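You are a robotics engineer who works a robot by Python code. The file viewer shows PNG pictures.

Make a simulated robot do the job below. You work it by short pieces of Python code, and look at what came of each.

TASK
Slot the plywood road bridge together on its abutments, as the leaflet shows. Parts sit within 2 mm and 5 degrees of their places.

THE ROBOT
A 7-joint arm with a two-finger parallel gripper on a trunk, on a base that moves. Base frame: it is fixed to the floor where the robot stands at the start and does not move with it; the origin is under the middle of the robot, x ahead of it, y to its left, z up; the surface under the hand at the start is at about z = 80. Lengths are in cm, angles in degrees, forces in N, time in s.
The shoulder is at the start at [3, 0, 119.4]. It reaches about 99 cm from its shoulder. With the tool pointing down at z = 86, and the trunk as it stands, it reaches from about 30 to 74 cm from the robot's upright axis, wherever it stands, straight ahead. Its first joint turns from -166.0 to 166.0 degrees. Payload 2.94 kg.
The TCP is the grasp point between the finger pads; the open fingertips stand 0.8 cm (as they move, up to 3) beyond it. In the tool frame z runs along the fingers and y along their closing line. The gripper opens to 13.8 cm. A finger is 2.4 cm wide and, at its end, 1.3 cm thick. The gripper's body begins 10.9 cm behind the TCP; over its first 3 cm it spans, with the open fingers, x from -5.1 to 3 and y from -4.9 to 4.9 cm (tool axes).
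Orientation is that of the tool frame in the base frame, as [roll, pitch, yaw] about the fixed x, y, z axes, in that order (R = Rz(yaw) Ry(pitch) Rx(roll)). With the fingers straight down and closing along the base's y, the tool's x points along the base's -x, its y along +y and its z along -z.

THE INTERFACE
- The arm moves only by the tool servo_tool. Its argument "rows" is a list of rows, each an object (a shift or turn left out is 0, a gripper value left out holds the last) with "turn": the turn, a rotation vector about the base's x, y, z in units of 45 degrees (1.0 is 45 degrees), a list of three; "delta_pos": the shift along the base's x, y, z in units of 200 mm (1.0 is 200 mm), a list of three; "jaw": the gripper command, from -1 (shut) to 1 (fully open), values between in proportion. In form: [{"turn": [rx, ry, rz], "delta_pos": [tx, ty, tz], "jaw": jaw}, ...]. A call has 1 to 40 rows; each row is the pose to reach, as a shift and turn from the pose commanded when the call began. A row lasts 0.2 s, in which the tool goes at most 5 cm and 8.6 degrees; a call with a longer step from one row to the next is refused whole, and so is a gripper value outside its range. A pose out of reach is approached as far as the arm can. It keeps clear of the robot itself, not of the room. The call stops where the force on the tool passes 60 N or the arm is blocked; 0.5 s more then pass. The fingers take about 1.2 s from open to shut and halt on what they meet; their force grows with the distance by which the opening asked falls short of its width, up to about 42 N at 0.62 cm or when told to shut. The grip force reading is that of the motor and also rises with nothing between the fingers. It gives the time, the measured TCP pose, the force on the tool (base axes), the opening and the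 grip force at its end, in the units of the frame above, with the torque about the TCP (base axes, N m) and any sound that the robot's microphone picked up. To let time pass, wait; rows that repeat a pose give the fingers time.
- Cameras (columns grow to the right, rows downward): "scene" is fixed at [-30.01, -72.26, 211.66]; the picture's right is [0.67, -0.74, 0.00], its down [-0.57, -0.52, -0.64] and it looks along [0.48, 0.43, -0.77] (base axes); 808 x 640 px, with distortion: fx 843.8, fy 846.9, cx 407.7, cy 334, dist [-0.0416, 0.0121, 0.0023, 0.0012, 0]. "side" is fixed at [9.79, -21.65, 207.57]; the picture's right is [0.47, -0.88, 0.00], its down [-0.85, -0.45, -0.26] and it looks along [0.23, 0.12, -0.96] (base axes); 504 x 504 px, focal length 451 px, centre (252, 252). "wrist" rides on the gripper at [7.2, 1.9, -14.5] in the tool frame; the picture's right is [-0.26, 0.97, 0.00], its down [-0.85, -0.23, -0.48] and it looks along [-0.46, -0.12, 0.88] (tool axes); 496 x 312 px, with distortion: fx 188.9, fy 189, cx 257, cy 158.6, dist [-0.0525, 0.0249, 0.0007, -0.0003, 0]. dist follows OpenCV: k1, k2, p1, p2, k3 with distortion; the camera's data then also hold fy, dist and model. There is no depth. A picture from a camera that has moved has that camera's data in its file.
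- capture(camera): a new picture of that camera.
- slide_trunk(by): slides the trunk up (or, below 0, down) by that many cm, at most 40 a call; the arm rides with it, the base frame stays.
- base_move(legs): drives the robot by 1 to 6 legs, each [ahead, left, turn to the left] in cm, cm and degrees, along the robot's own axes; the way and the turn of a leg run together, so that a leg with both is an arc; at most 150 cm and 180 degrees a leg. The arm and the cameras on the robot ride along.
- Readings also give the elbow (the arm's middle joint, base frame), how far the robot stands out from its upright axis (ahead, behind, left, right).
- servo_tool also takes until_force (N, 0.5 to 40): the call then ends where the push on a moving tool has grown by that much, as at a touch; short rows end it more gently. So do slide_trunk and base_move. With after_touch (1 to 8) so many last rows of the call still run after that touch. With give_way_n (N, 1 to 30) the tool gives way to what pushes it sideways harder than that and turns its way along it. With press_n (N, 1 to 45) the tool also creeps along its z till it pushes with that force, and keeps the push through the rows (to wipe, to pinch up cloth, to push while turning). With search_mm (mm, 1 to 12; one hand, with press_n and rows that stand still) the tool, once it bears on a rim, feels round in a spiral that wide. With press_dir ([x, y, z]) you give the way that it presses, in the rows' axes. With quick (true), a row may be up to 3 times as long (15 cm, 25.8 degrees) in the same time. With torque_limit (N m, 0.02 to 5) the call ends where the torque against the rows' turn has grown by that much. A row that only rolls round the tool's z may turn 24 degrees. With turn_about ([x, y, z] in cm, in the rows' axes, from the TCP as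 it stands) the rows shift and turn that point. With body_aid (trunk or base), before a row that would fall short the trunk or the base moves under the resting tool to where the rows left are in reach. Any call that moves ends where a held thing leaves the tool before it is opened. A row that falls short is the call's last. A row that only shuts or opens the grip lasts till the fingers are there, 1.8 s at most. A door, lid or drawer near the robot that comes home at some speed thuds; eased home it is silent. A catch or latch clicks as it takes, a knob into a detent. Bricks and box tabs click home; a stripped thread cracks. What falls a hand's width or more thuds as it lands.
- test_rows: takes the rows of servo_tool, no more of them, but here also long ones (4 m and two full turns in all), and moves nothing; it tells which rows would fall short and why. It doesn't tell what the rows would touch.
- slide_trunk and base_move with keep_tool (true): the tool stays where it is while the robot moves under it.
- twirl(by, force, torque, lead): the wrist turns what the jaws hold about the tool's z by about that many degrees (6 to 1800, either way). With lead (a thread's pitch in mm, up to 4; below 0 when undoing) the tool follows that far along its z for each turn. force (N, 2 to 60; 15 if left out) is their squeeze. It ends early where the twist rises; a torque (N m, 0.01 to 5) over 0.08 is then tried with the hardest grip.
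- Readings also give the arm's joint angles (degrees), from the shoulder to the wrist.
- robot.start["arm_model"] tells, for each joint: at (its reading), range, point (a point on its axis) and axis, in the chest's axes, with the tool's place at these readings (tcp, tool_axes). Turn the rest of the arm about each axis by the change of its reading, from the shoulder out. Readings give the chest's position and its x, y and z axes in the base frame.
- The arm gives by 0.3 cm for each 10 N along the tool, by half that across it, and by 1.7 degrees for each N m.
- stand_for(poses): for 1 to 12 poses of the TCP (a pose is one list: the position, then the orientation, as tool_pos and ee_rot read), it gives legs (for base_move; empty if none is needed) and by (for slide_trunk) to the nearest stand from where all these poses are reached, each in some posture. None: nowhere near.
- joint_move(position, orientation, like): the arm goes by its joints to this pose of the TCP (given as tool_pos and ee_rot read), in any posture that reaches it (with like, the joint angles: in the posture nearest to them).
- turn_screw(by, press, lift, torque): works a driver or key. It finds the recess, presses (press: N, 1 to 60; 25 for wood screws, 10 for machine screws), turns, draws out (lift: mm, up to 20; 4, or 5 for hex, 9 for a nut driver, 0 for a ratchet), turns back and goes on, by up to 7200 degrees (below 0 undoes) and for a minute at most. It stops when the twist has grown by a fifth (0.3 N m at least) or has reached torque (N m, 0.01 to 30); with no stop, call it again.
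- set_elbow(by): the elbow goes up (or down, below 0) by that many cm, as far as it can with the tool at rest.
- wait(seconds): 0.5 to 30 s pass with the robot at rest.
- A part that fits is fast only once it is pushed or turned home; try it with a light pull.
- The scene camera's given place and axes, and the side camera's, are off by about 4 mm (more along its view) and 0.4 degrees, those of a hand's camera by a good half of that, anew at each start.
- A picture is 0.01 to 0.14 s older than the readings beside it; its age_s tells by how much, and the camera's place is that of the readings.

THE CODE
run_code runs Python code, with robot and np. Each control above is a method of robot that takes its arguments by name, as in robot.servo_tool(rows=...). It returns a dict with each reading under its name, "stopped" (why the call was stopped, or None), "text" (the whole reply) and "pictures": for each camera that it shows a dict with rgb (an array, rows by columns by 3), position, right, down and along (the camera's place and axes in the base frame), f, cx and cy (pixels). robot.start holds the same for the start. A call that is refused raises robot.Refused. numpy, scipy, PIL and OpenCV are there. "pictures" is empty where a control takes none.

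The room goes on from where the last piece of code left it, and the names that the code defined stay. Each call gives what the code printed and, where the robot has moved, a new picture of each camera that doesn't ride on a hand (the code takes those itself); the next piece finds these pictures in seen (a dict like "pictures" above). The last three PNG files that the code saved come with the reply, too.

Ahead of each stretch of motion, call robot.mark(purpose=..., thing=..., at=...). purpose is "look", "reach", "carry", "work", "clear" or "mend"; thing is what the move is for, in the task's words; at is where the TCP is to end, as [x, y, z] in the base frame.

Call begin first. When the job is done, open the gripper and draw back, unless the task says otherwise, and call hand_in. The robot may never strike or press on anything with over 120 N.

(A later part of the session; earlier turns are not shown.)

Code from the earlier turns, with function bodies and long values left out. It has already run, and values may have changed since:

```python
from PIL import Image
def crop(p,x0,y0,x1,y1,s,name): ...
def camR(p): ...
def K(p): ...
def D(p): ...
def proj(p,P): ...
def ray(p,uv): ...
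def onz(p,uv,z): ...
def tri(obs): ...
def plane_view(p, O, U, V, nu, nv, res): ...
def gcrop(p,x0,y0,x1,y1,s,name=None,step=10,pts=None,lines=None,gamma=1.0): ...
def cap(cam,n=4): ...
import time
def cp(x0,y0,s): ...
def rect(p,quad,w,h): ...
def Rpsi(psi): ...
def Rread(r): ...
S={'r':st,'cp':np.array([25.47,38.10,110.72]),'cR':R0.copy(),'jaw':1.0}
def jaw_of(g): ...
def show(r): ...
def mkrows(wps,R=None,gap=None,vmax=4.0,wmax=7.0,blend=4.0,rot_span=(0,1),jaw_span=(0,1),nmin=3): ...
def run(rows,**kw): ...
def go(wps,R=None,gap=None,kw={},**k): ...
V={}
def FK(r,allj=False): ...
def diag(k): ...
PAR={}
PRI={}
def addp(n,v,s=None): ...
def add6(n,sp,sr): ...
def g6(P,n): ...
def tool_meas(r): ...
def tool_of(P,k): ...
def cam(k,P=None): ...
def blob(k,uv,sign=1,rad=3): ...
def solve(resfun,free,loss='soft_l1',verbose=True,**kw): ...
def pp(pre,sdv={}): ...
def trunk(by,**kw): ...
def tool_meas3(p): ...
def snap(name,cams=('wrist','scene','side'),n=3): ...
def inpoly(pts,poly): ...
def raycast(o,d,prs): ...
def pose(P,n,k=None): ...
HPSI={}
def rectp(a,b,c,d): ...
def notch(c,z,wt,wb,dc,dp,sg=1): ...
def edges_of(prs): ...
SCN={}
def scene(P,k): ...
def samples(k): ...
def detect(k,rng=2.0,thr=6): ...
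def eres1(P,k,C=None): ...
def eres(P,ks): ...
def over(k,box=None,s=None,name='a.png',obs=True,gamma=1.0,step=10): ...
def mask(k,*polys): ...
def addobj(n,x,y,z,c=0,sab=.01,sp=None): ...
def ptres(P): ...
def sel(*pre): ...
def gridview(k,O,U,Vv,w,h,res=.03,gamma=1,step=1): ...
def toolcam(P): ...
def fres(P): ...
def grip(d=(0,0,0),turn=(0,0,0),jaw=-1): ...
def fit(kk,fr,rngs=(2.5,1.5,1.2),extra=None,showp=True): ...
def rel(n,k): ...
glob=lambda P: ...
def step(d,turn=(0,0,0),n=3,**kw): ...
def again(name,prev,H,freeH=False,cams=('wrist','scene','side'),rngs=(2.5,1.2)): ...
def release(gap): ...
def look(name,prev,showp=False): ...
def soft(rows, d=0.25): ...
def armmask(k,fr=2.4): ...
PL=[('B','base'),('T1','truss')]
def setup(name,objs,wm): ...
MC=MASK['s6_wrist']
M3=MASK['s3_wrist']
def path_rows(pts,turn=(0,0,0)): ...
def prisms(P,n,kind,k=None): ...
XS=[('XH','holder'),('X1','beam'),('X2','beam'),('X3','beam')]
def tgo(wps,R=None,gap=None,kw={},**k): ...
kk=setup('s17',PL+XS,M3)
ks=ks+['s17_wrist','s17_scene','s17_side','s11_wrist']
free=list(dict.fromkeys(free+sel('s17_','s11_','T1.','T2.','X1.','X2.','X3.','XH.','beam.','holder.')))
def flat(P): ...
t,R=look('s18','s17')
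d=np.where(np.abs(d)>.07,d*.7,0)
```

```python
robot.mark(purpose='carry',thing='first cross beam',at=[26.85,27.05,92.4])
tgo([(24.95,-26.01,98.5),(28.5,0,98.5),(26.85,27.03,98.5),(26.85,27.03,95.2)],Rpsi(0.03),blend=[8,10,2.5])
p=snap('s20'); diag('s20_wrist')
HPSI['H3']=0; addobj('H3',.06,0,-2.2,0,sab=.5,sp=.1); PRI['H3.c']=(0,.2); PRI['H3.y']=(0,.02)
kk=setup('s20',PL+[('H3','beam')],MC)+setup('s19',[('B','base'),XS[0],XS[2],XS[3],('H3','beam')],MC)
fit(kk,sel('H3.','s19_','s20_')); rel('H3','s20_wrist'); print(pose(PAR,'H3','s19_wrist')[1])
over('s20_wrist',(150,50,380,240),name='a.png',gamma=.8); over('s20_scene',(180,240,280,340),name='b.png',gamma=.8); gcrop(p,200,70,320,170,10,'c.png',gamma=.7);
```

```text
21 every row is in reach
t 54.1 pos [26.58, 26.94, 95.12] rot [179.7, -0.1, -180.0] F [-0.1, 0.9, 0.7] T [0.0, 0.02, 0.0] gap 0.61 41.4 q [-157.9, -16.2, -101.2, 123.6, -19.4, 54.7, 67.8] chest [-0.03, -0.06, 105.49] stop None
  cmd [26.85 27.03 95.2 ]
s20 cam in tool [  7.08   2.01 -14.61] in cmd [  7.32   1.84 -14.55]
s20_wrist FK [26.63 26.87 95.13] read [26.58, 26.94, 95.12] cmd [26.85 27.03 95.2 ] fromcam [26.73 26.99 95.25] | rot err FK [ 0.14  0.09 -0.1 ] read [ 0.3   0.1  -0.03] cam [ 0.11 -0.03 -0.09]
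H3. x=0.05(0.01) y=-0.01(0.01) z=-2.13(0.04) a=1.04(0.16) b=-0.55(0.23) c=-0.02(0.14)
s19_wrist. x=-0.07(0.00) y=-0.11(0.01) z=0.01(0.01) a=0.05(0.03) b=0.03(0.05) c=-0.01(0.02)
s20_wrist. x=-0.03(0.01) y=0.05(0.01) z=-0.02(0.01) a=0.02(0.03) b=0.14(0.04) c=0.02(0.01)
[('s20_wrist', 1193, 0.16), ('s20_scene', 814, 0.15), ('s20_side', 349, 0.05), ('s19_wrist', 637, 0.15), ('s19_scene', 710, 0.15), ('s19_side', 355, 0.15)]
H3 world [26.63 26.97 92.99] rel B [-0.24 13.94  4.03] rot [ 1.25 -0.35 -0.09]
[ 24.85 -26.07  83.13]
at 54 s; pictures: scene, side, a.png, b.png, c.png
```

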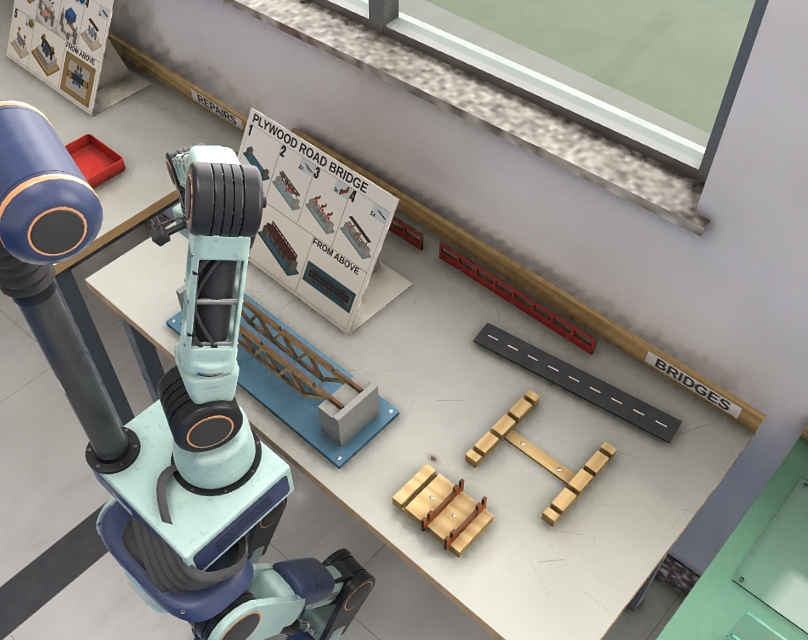

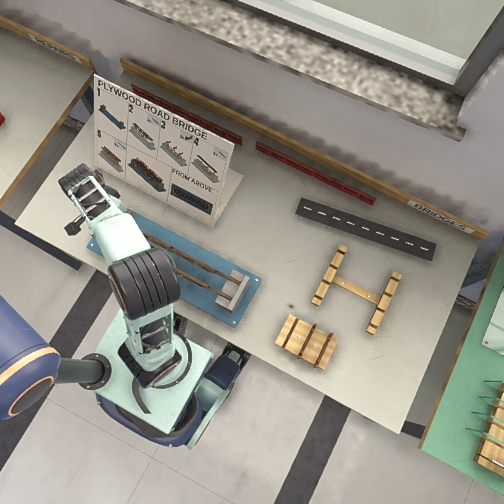

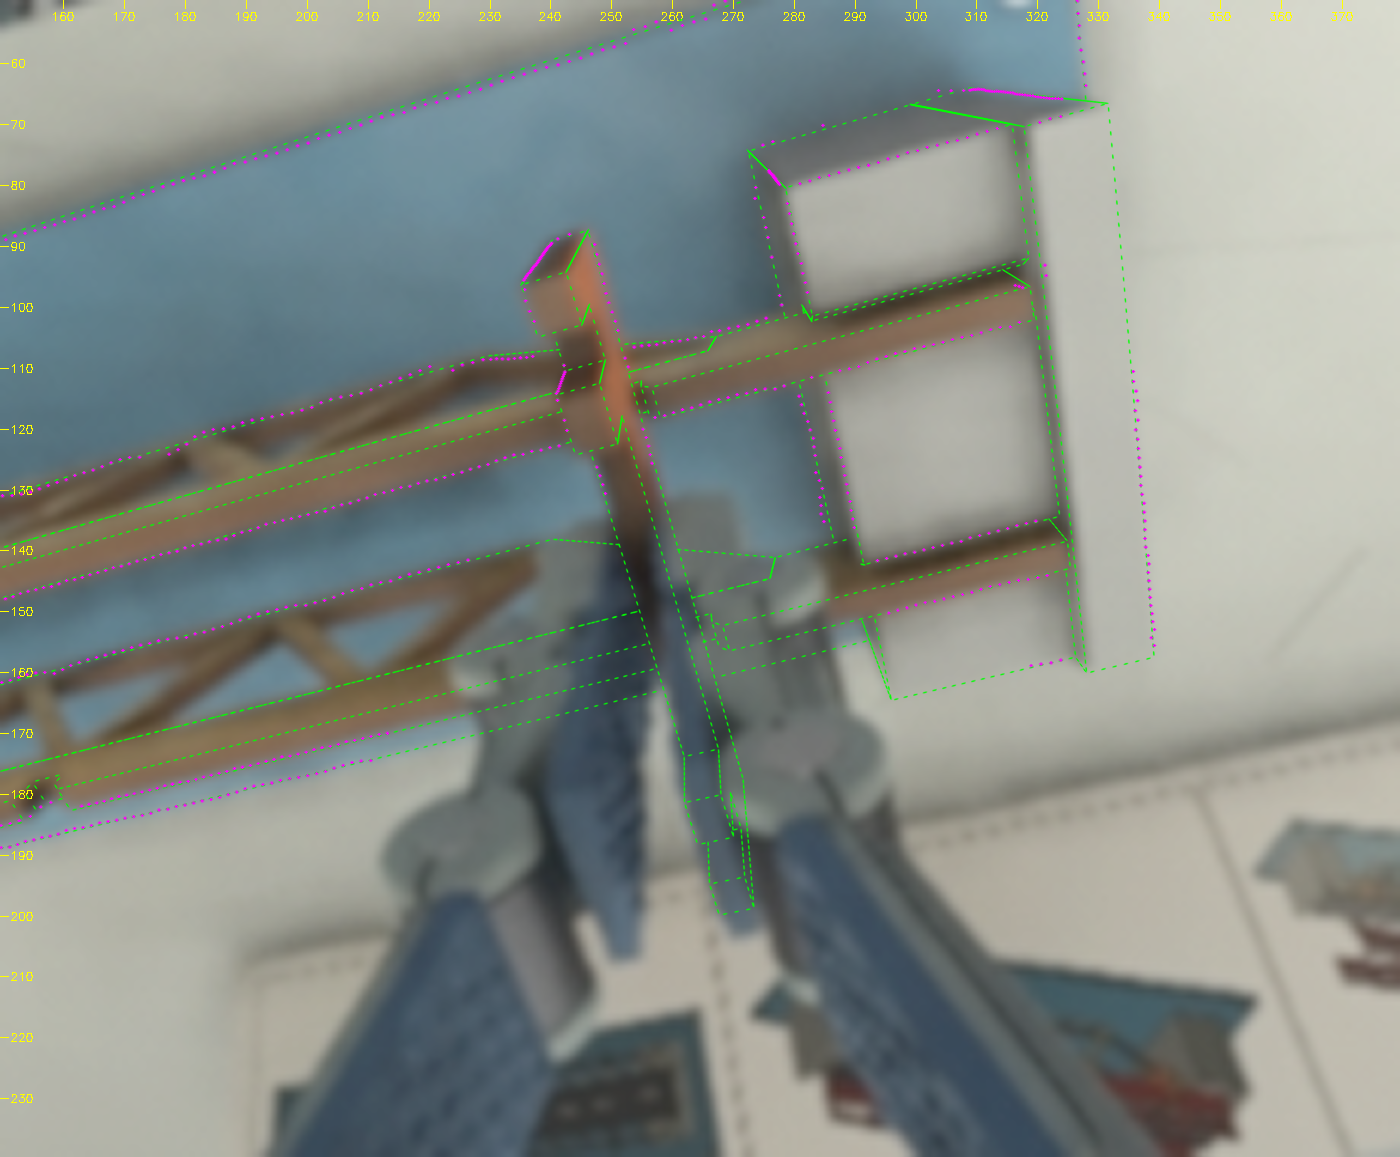

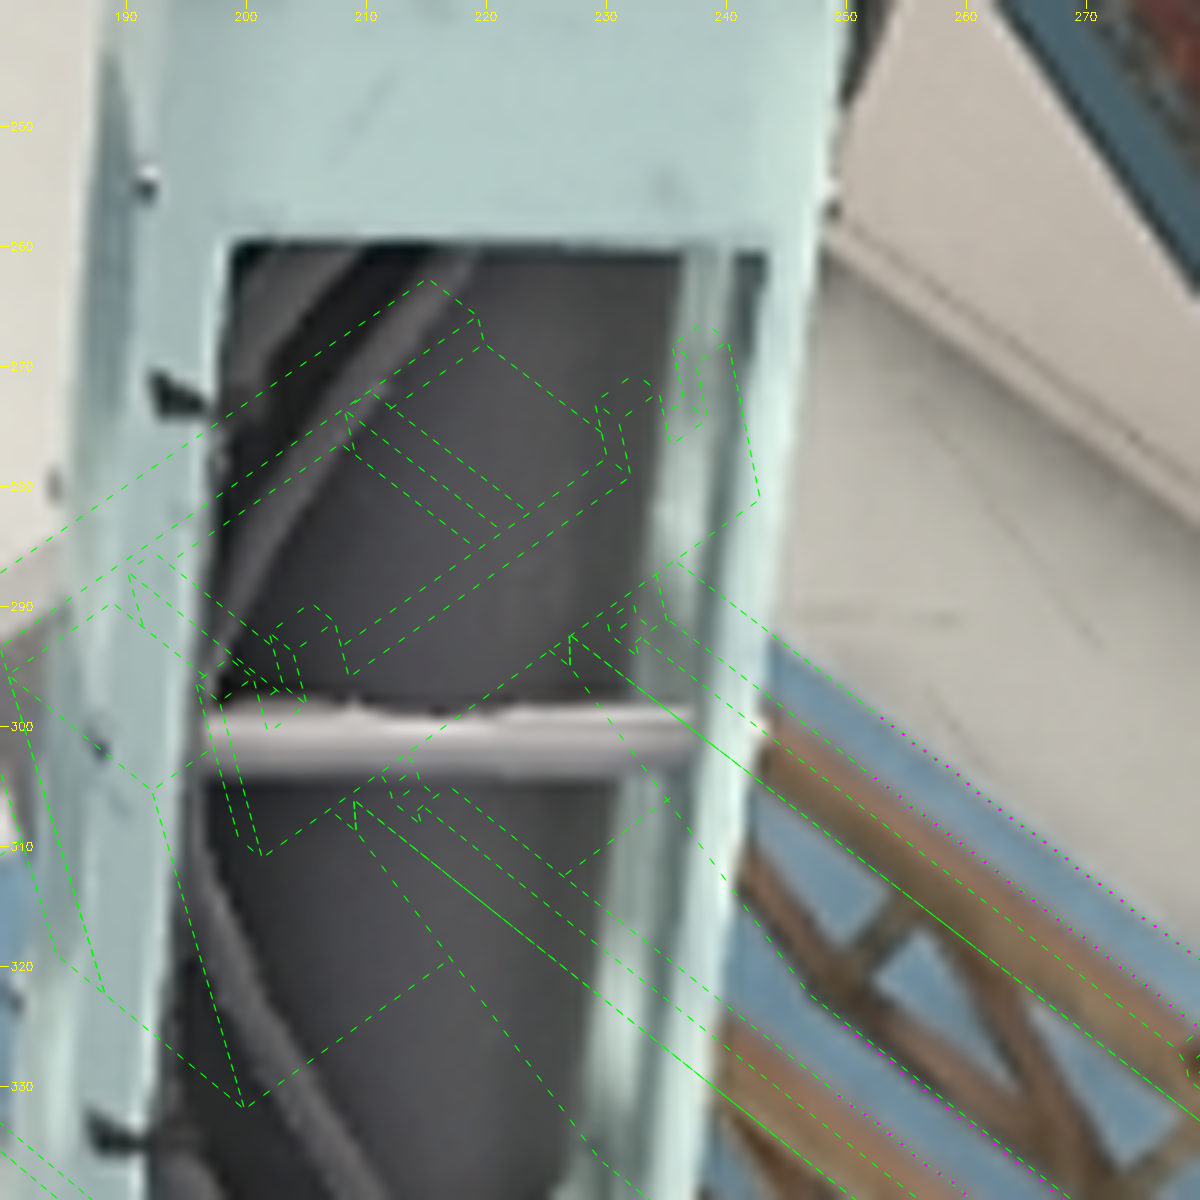

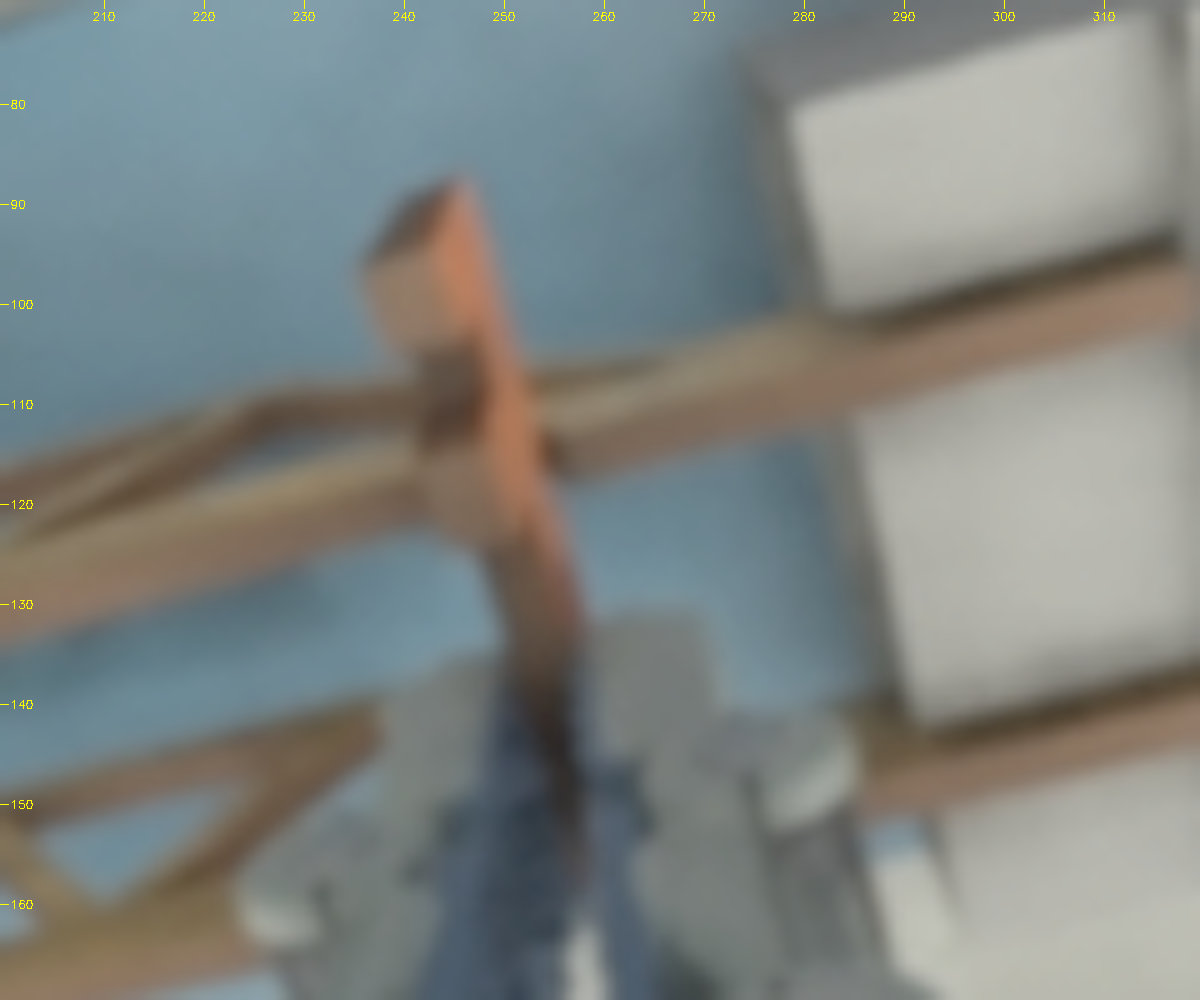

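```python
r=run(path_rows([(.15,.04,-.25),(.2,.05,-.55),(.2,.05,-.7)]))
d,rv=again('s21','s20','H3',cams=('wrist',))
if r['stopped'] is None and abs(d[0]-.0)<.1 and abs(d[1]-14.0)<.1:
    step((0,0,-2.6),n=8,until_force=8)
    again('s22','s20','H3',cams=('wrist',)); over('s22_wrist',(150,50,380,240),name='a.png',gamma=.8)
```

```text
t 54.9 pos [26.97, 27.03, 94.45] rot [179.7, -0.1, -180.0] F [-0.2, -0.5, -0.4] T [-0.04, -0.02, -0.04] gap 0.61 41.2 q [-159.7, -17.4, -103.0, 123.6, -20.9, 54.1, 68.7] chest [-0.03, -0.06, 105.49] stop None
  cmd [27.05 27.08 94.5 ]
s21 cam in tool [  7.16   1.93 -14.7 ] in cmd [  7.21   1.8  -14.67]
s21_wrist. x=-0.01(0.01) y=0.02(0.01) z=-0.02(0.01) a=-0.01(0.03) b=0.18(0.04) c=-0.01(0.01)
[('s21_wrist', 1210, 0.24)]
H3 world [27.01 27.01 92.39] rel B [ 0.14 13.97  3.43] rot [ 1.28 -0.34 -0.11]
at 55 s; pictures: scene, side
```

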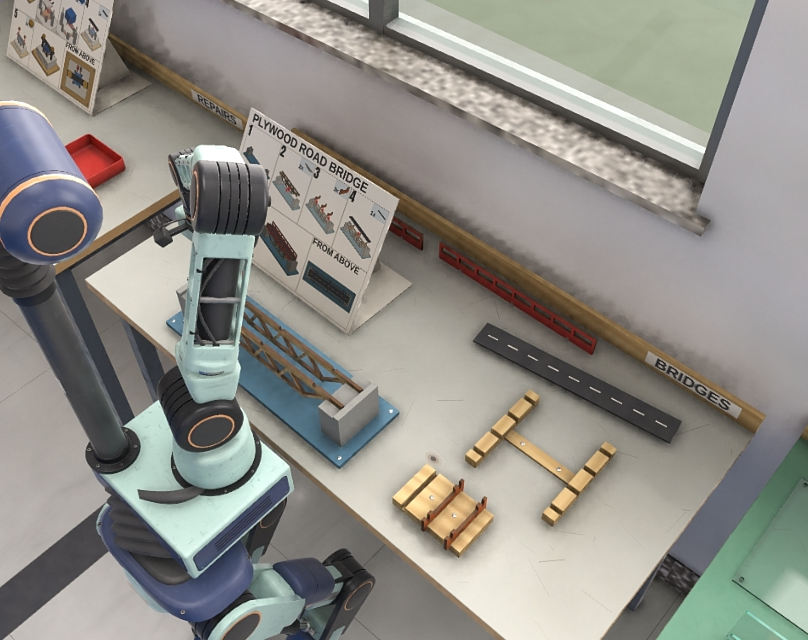

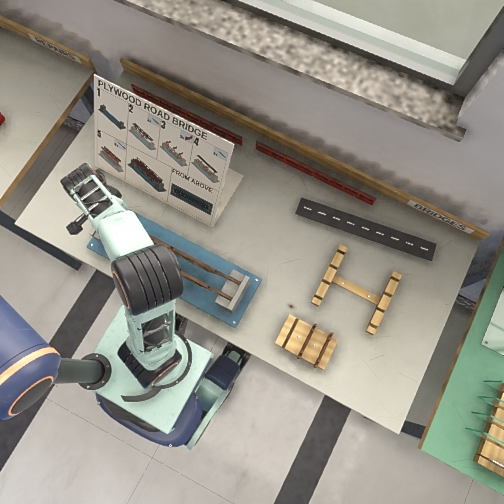

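```python
def insert(dx,dy,depth,n=8,f=8,turn=(0,0,0),first=.15):
    zs=np.r_[first,np.linspace(first,depth,n)[1:]]
    return run(path_rows([(dx,dy,-z) for z in zs],turn),until_force=f)
insert(-.09,.01,3.0,9)
again('s22','s20','H3',cams=('wrist',)); over('s22_wrist',(150,50,380,240),name='a.png',gamma=.8);
```

```text
clock: 57.0
tool_pos: [26.96, 27.12, 92.68]
ee_rot: [179.7, -0.1, -180.0]
wrist_force: [0.8, 0.1, 0.9]
wrist_torque: [0.0, -0.02, 0.02]
finger_gap: 0.61
finger_force: 40.8
joint angles: [-162.3, -21.4, -104.2, 125.0, -26.3, 52.4, 73.9]
elbow: [17.38, -1.16, 138.92]
joints allow a turn about the tool's z of: [100.0, -280.0]
trunk travel left (down, up): [-27.5, 17.8]
robot x, y, heading: [0.06, -0.08, -0.1]
stands out: [32.0, 28.3, 31.8, 28.3]
chest position: [-0.03, -0.06, 105.54]
chest axes: [[1.0, 0.0, 0.0], [0.0, 1.0, 0.0], [0.0, 0.0, 1.0]]
stopped in row 8: the force on the tool changed by as much as was asked; the commanded pose now lies on the row's line, as far along as the tool got
t 57.0 pos [26.96, 27.12, 92.68] rot [179.7, -0.1, -180.0] F [0.8, 0.1, 0.9] T [0.0, -0.02, 0.02] gap 0.61 40.8 q [-162.3, -21.4, -104.2, 125.0, -26.3, 52.4, 73.9] chest [-0.03, -0.06, 105.54] stop stopped in row 8: the force on the tool changed by as much as was asked; the commanded pose now lies on the row's line, as far along as the tool got
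  cmd [26.96 27.12 92.68]
s22 cam in tool [  7.16   2.03 -14.6 ] in cmd [  7.16   2.03 -14.6 ]
s22_wrist. x=-0.10(0.01) y=-0.01(0.01) z=-0.07(0.01) a=-0.09(0.02) b=0.07(0.04) c=-0.00(0.01)
[('s22_wrist', 1022, 0.23)]
H3 world [26.89 27.1  90.52] rel B [ 0.01 14.06  1.56] rot [ 1.2  -0.42 -0.13]
at 57 s; pictures: scene, side, a.png
```

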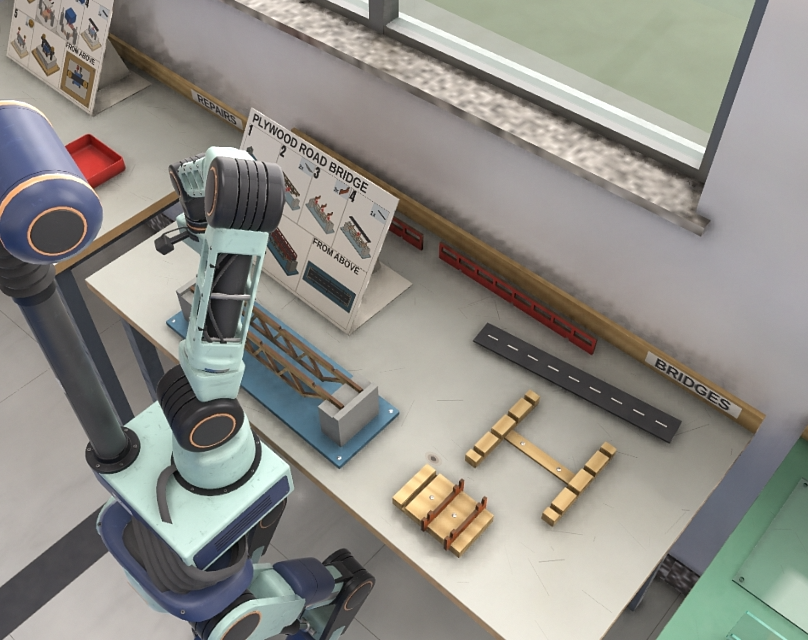

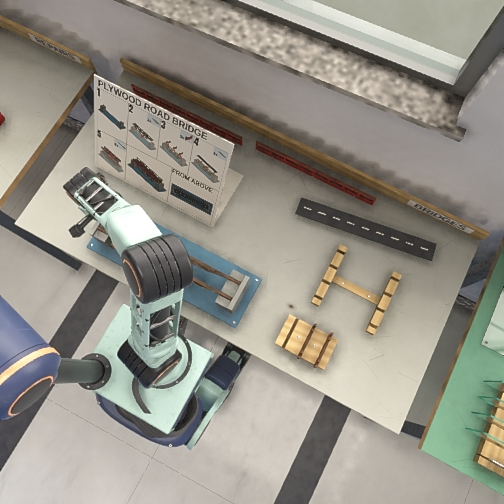

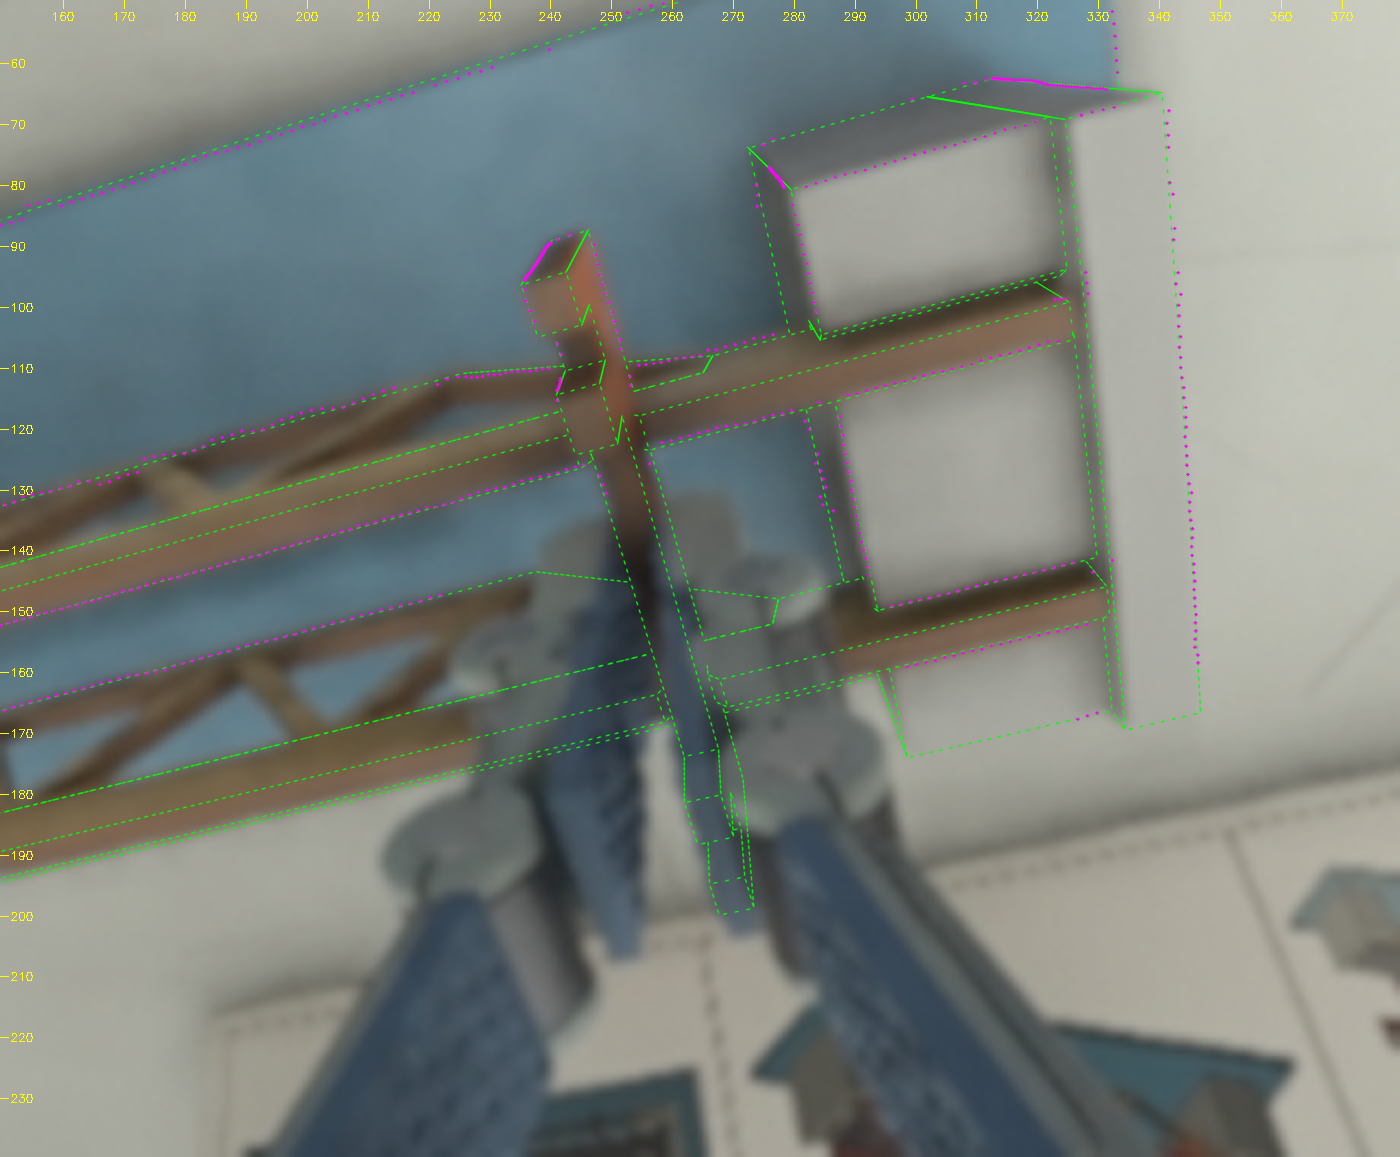

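```python
robot.mark(purpose='clear',thing='first cross beam',at=[26.95,27.1,98])
release(2.6)
robot.mark(purpose='reach',thing='second cross beam',at=[24.87,-31.02,85.2])
tgo([(26.95,27.1,99),(29,0,99),(24.9,-31.02,96),(24.9,-31.02,88)],Rpsi(0.03),blend=[3,10,4])
snap('s23'); kk=setup('s23',PL+[XS[0],XS[2],XS[3]],M3)
addobj('C1',26.89,27.08,90.45,0,sab=1); PL.append(('C1','beam'))
kk=setup('s23',PL+[XS[0],XS[2],XS[3]],M3)
fit(kk,sel('C1.','s23_')); rel('C1',None); print(tool_of(PAR,'s23_wrist')[0])
a=gcrop(V['s23_scene'],175,260,265,335,8,gamma=.8); b=over('s23_scene',(175,260,265,335),8,None,gamma=.8); Image.fromarray(np.hstack([a,b])).save('a.png')
```

```text
t 58.4 pos [26.95, 27.11, 92.67] rot [179.7, -0.1, -180.0] F [-0.2, -0.1, -0.1] T [-0.03, 0.02, 0.0] gap 2.59 0.1 q [-162.3, -21.4, -104.2, 125.1, -26.3, 52.4, 73.9] chest [-0.03, -0.06, 105.55] stop None
  cmd [26.96 27.12 92.68]
22 every row is in reach
t 63.2 pos [24.89, -31.13, 88.03] rot [180.0, -0.1, -180.0] F [-0.2, -0.8, -0.3] T [-0.01, -0.03, 0.01] gap 2.59 0.2 q [-61.0, -65.0, -87.1, 124.0, -67.4, 78.6, 3.4] chest [-0.03, -0.06, 105.53] stop None
  cmd [ 24.9  -31.02  88.  ]
s23 cam in tool [  7.28   1.89 -14.61] in cmd [  7.26   1.78 -14.65]
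C1. x=26.96(0.02) y=27.12(0.04) z=90.50(0.06) a=-0.69(0.47) b=0.93(0.38) c=1.07(0.28)
s23_wrist. x=-0.05(0.01) y=-0.10(0.01) z=0.00(0.01) a=0.08(0.04) b=-0.06(0.05) c=-0.06(0.02)
[('s23_wrist', 502, 0.19), ('s23_scene', 1232, 0.15), ('s23_side', 677, 0.15)]
C1 world [26.96 27.12 90.5 ] rel B [ 0.08 14.09  1.54] rot [-0.69  0.94  1.02]
[ 24.8  -31.31  88.06]
at 63 s; pictures: scene, side, a.png
```

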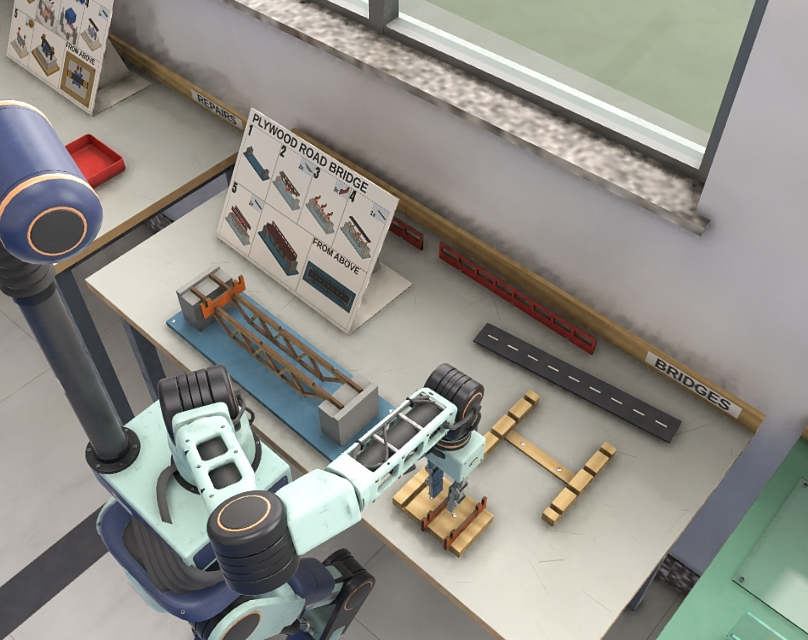

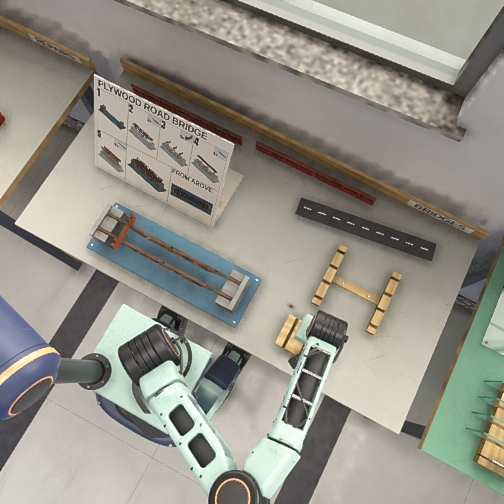

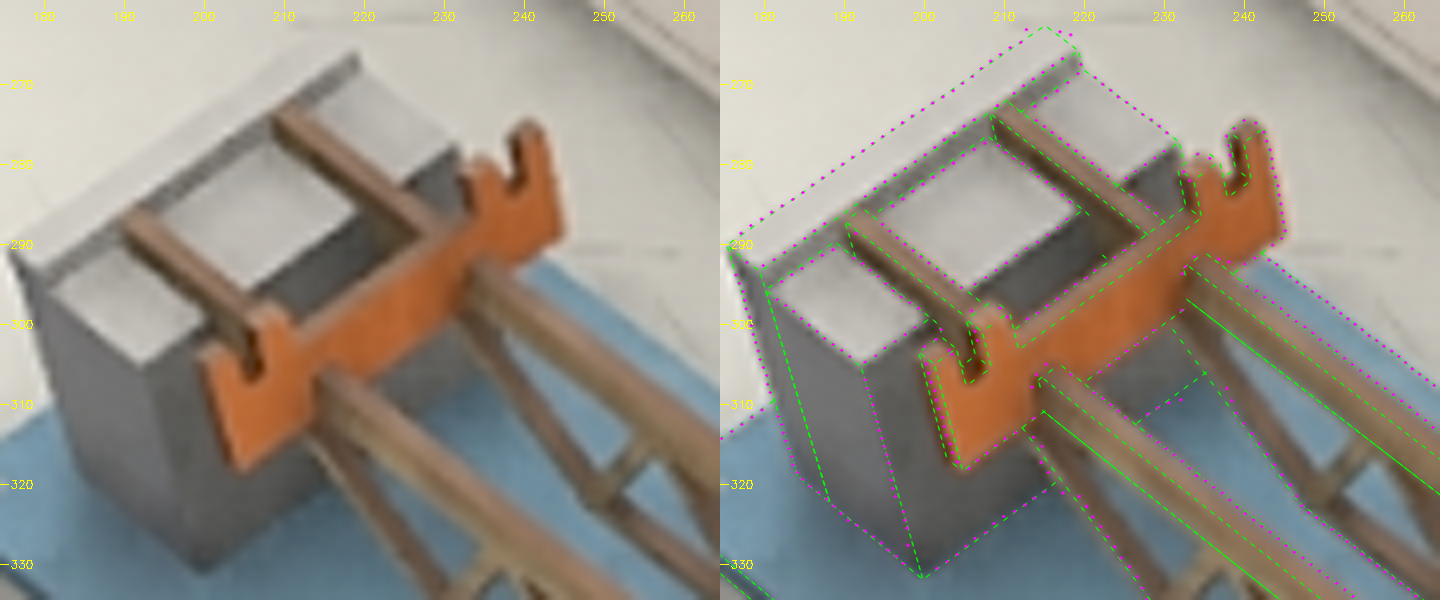

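```python
run(soft(mkrows([(24.93,-30.93,85.2)],Rpsi(0.03),vmax=1.3),.15))
t,R=look('s24','s23')
d=np.array([24.87,-31.02,85.22])-t; d=np.where(np.abs(d)>.08,d*.7,0); print(d)
if np.abs(d).max()<.3 and abs(S['r']['wrist_force'][2])<4:
    grip(d); p=snap('s25')
    if .5<S['r']['finger_gap']<.7:
        robot.mark(purpose='carry',thing='second cross beam',at=[26.88,13.05,92.6])
        tgo([(S['cp'][0],S['cp'][1],98.5),(28,-5,98.5),(26.93,13.06,98.5),(26.93,13.06,95.0)],Rpsi(0.03),blend=[8,8,2.5])
        p=snap('s26')
        HPSI['H4']=0; addobj('H4',.0,0,-2.15,0,sab=.5,sp=.15); PRI['H4.c']=(0,.2); PRI['H4.y']=(0,.02)
        kk=setup('s26',PL+[('H4','beam')],MC)+setup('s25',[('B','base'),XS[0],XS[3],('H4','beam')],MC)
        fit(kk,sel('H4.','s25_','s26_')); rel('H4','s26_wrist'); print(pose(PAR,'H4','s25_wrist')[1])
        over('s26_wrist',(120,50,420,240),name='a.png',gamma=.8); over('s26_scene',(220,280,320,380),name='b.png',gamma=.8)
```

```text
t 64.6 pos [24.75, -31.03, 85.24] rot [180.0, -0.1, -180.0] F [0.5, 0.1, 0.1] T [0.02, -0.03, 0.03] gap 2.59 0.1 q [-61.8, -66.2, -90.9, 125.6, -70.7, 75.8, 4.8] chest [-0.03, -0.06, 105.53] stop None
  cmd [ 24.93 -30.93  85.2 ]
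s24 cam in tool [  7.06   1.94 -14.62] in cmd [  7.21   1.84 -14.67]
tool [ 24.71 -31.1   85.27] err [-0.22 -0.17  0.07] [ 0.12 -0.02 -0.13]
[0.11 0.06 0.  ]
t 65.9 pos [25.0, -30.98, 85.21] rot [180.0, -0.1, -180.0] F [0.3, 0.3, 0.2] T [0.0, 0.03, 0.02] gap 0.6 41.1 q [-62.2, -66.2, -91.0, 125.4, -70.7, 75.8, 5.0] chest [-0.03, -0.06, 105.53] stop None
  cmd [ 25.04 -30.87  85.2 ]
s25 cam in tool [  7.19   1.93 -14.63] in cmd [  7.2    1.83 -14.65]
18 every row is in reach
t 70.0 pos [26.87, 13.01, 95.01] rot [179.9, -0.1, -180.0] F [-0.7, 0.4, -1.2] T [0.0, 0.0, 0.03] gap 0.6 40.9 q [-94.0, -18.1, -57.5, 137.7, -18.8, 53.7, 49.2] chest [-0.03, -0.06, 105.55] stop None
  cmd [26.93 13.06 95.  ]
s26 cam in tool [  7.04   1.9  -14.59] in cmd [  7.07   1.82 -14.62]
H4. x=-0.03(0.01) y=-0.01(0.01) z=-2.22(0.02) a=1.49(0.16) b=-0.35(0.20) c=0.12(0.11)
s25_wrist. x=-0.08(0.01) y=-0.03(0.01) z=0.02(0.01) a=0.02(0.04) b=-0.05(0.05) c=-0.07(0.02)
s26_wrist. x=-0.01(0.01) y=-0.05(0.01) z=-0.02(0.00) a=-0.00(0.02) b=0.12(0.03) c=-0.00(0.01)
[('s26_wrist', 1482, 0.25), ('s26_scene', 750, 0.15), ('s26_side', 356, 0.05), ('s25_wrist', 513, 0.15), ('s25_scene', 765, 0.15), ('s25_side', 322, 0.05)]
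H4 world [26.91 12.91 92.81] rel B [ 0.02 -0.12  3.85] rot [ 1.58 -0.16  0.05]
[ 24.86 -31.05  83.05]
at 70 s; pictures: scene, side, a.png, b.png
```

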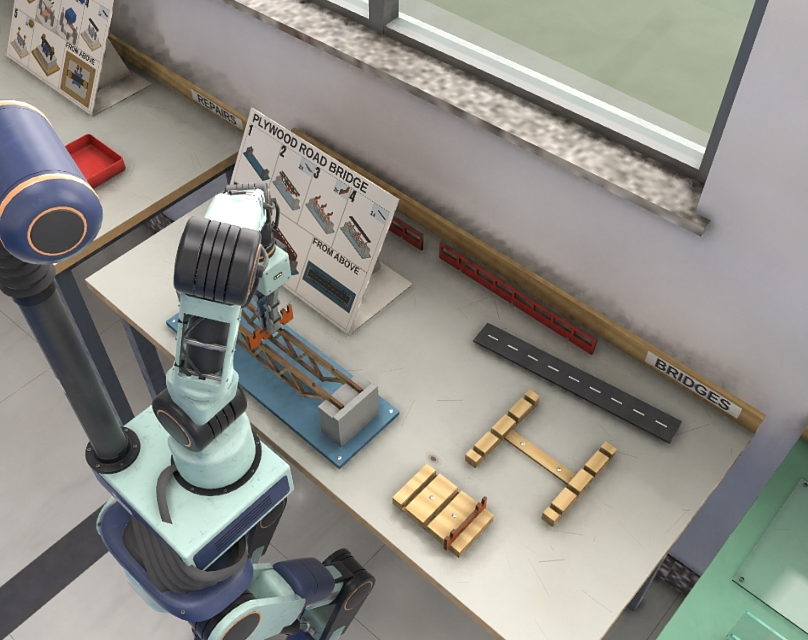

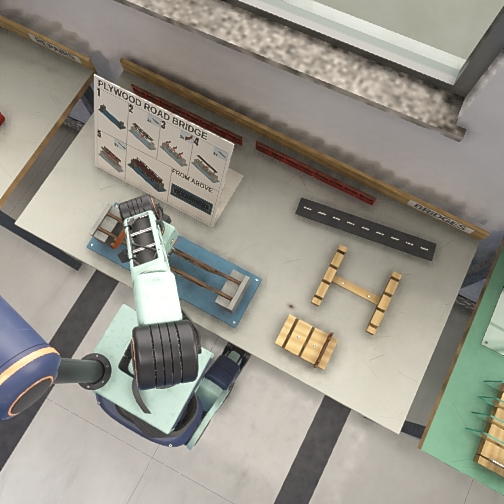

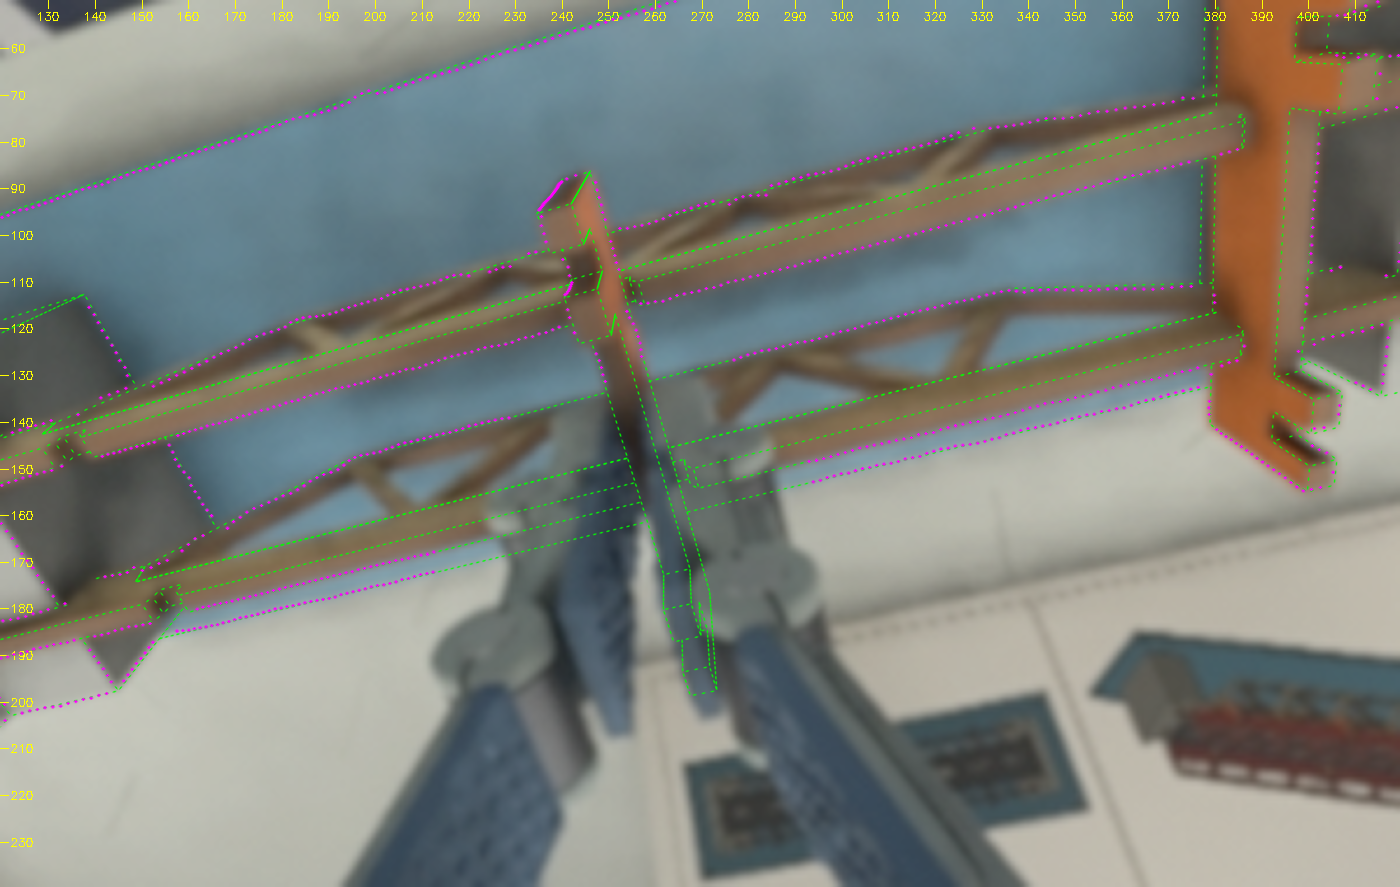

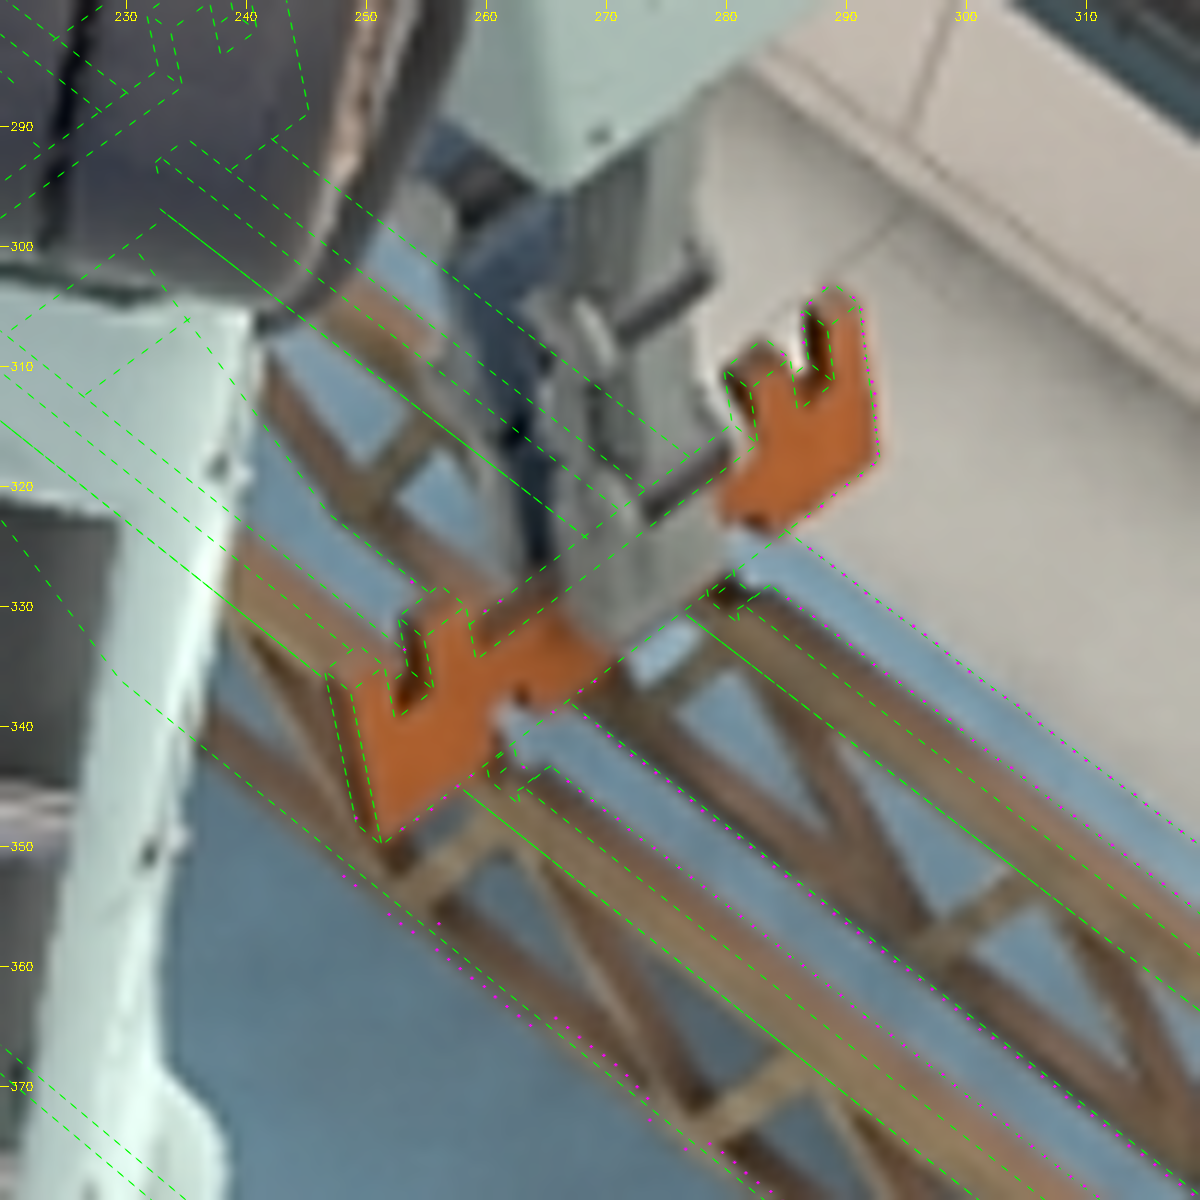

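```python
insert(0,.1,3.2,10,first=.25)
d,rv=again('s27','s26','H4',cams=('wrist',)); over('s27_scene',(220,280,320,380),name='a.png',gamma=.8) if setup('s27',PL+[('H4','beam')],MC) else 0
```

```text
clock: 72.2
tool_pos: [26.94, 13.15, 92.62]
ee_rot: [180.0, -0.1, -180.0]
wrist_force: [-0.1, -0.2, 0.8]
wrist_torque: [-0.02, -0.03, -0.02]
finger_gap: 0.6
finger_force: 40.7
joint angles: [-96.0, -13.6, -61.6, 139.7, -16.1, 48.0, 46.1]
elbow: [6.82, -6.42, 140.63]
joints allow a turn about the tool's z of: [140.0, -270.0]
trunk travel left (down, up): [-27.5, 17.8]
robot x, y, heading: [0.06, -0.08, -0.1]
stands out: [32.2, 28.3, 28.3, 28.3]
chest position: [-0.03, -0.06, 105.54]
chest axes: [[1.0, 0.0, 0.0], [0.0, 1.0, 0.0], [0.0, 0.0, 1.0]]
stopped in row 9: the force on the tool changed by as much as was asked; the commanded pose now lies on the row's line, as far along as the tool got
t 72.2 pos [26.94, 13.15, 92.62] rot [180.0, -0.1, -180.0] F [-0.1, -0.2, 0.8] T [-0.02, -0.03, -0.02] gap 0.6 40.7 q [-96.0, -13.6, -61.6, 139.7, -16.1, 48.0, 46.1] chest [-0.03, -0.06, 105.54] stop stopped in row 9: the force on the tool changed by as much as was asked; the commanded pose now lies on the row's line, as far along as the tool got
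  cmd [26.94 13.15 92.62]
s27 cam in tool [  7.16   1.94 -14.6 ] in cmd [  7.16   1.94 -14.6 ]
s27_wrist. x=-0.05(0.00) y=-0.03(0.01) z=0.02(0.00) a=0.07(0.02) b=0.27(0.03) c=0.06(0.01)
[('s27_wrist', 1339, 0.35)]
H4 world [26.86 13.09 90.49] rel B [-0.03  0.06  1.53] rot [ 1.58 -0.05  0.1 ]
at 72 s; pictures: scene, side, a.png
```

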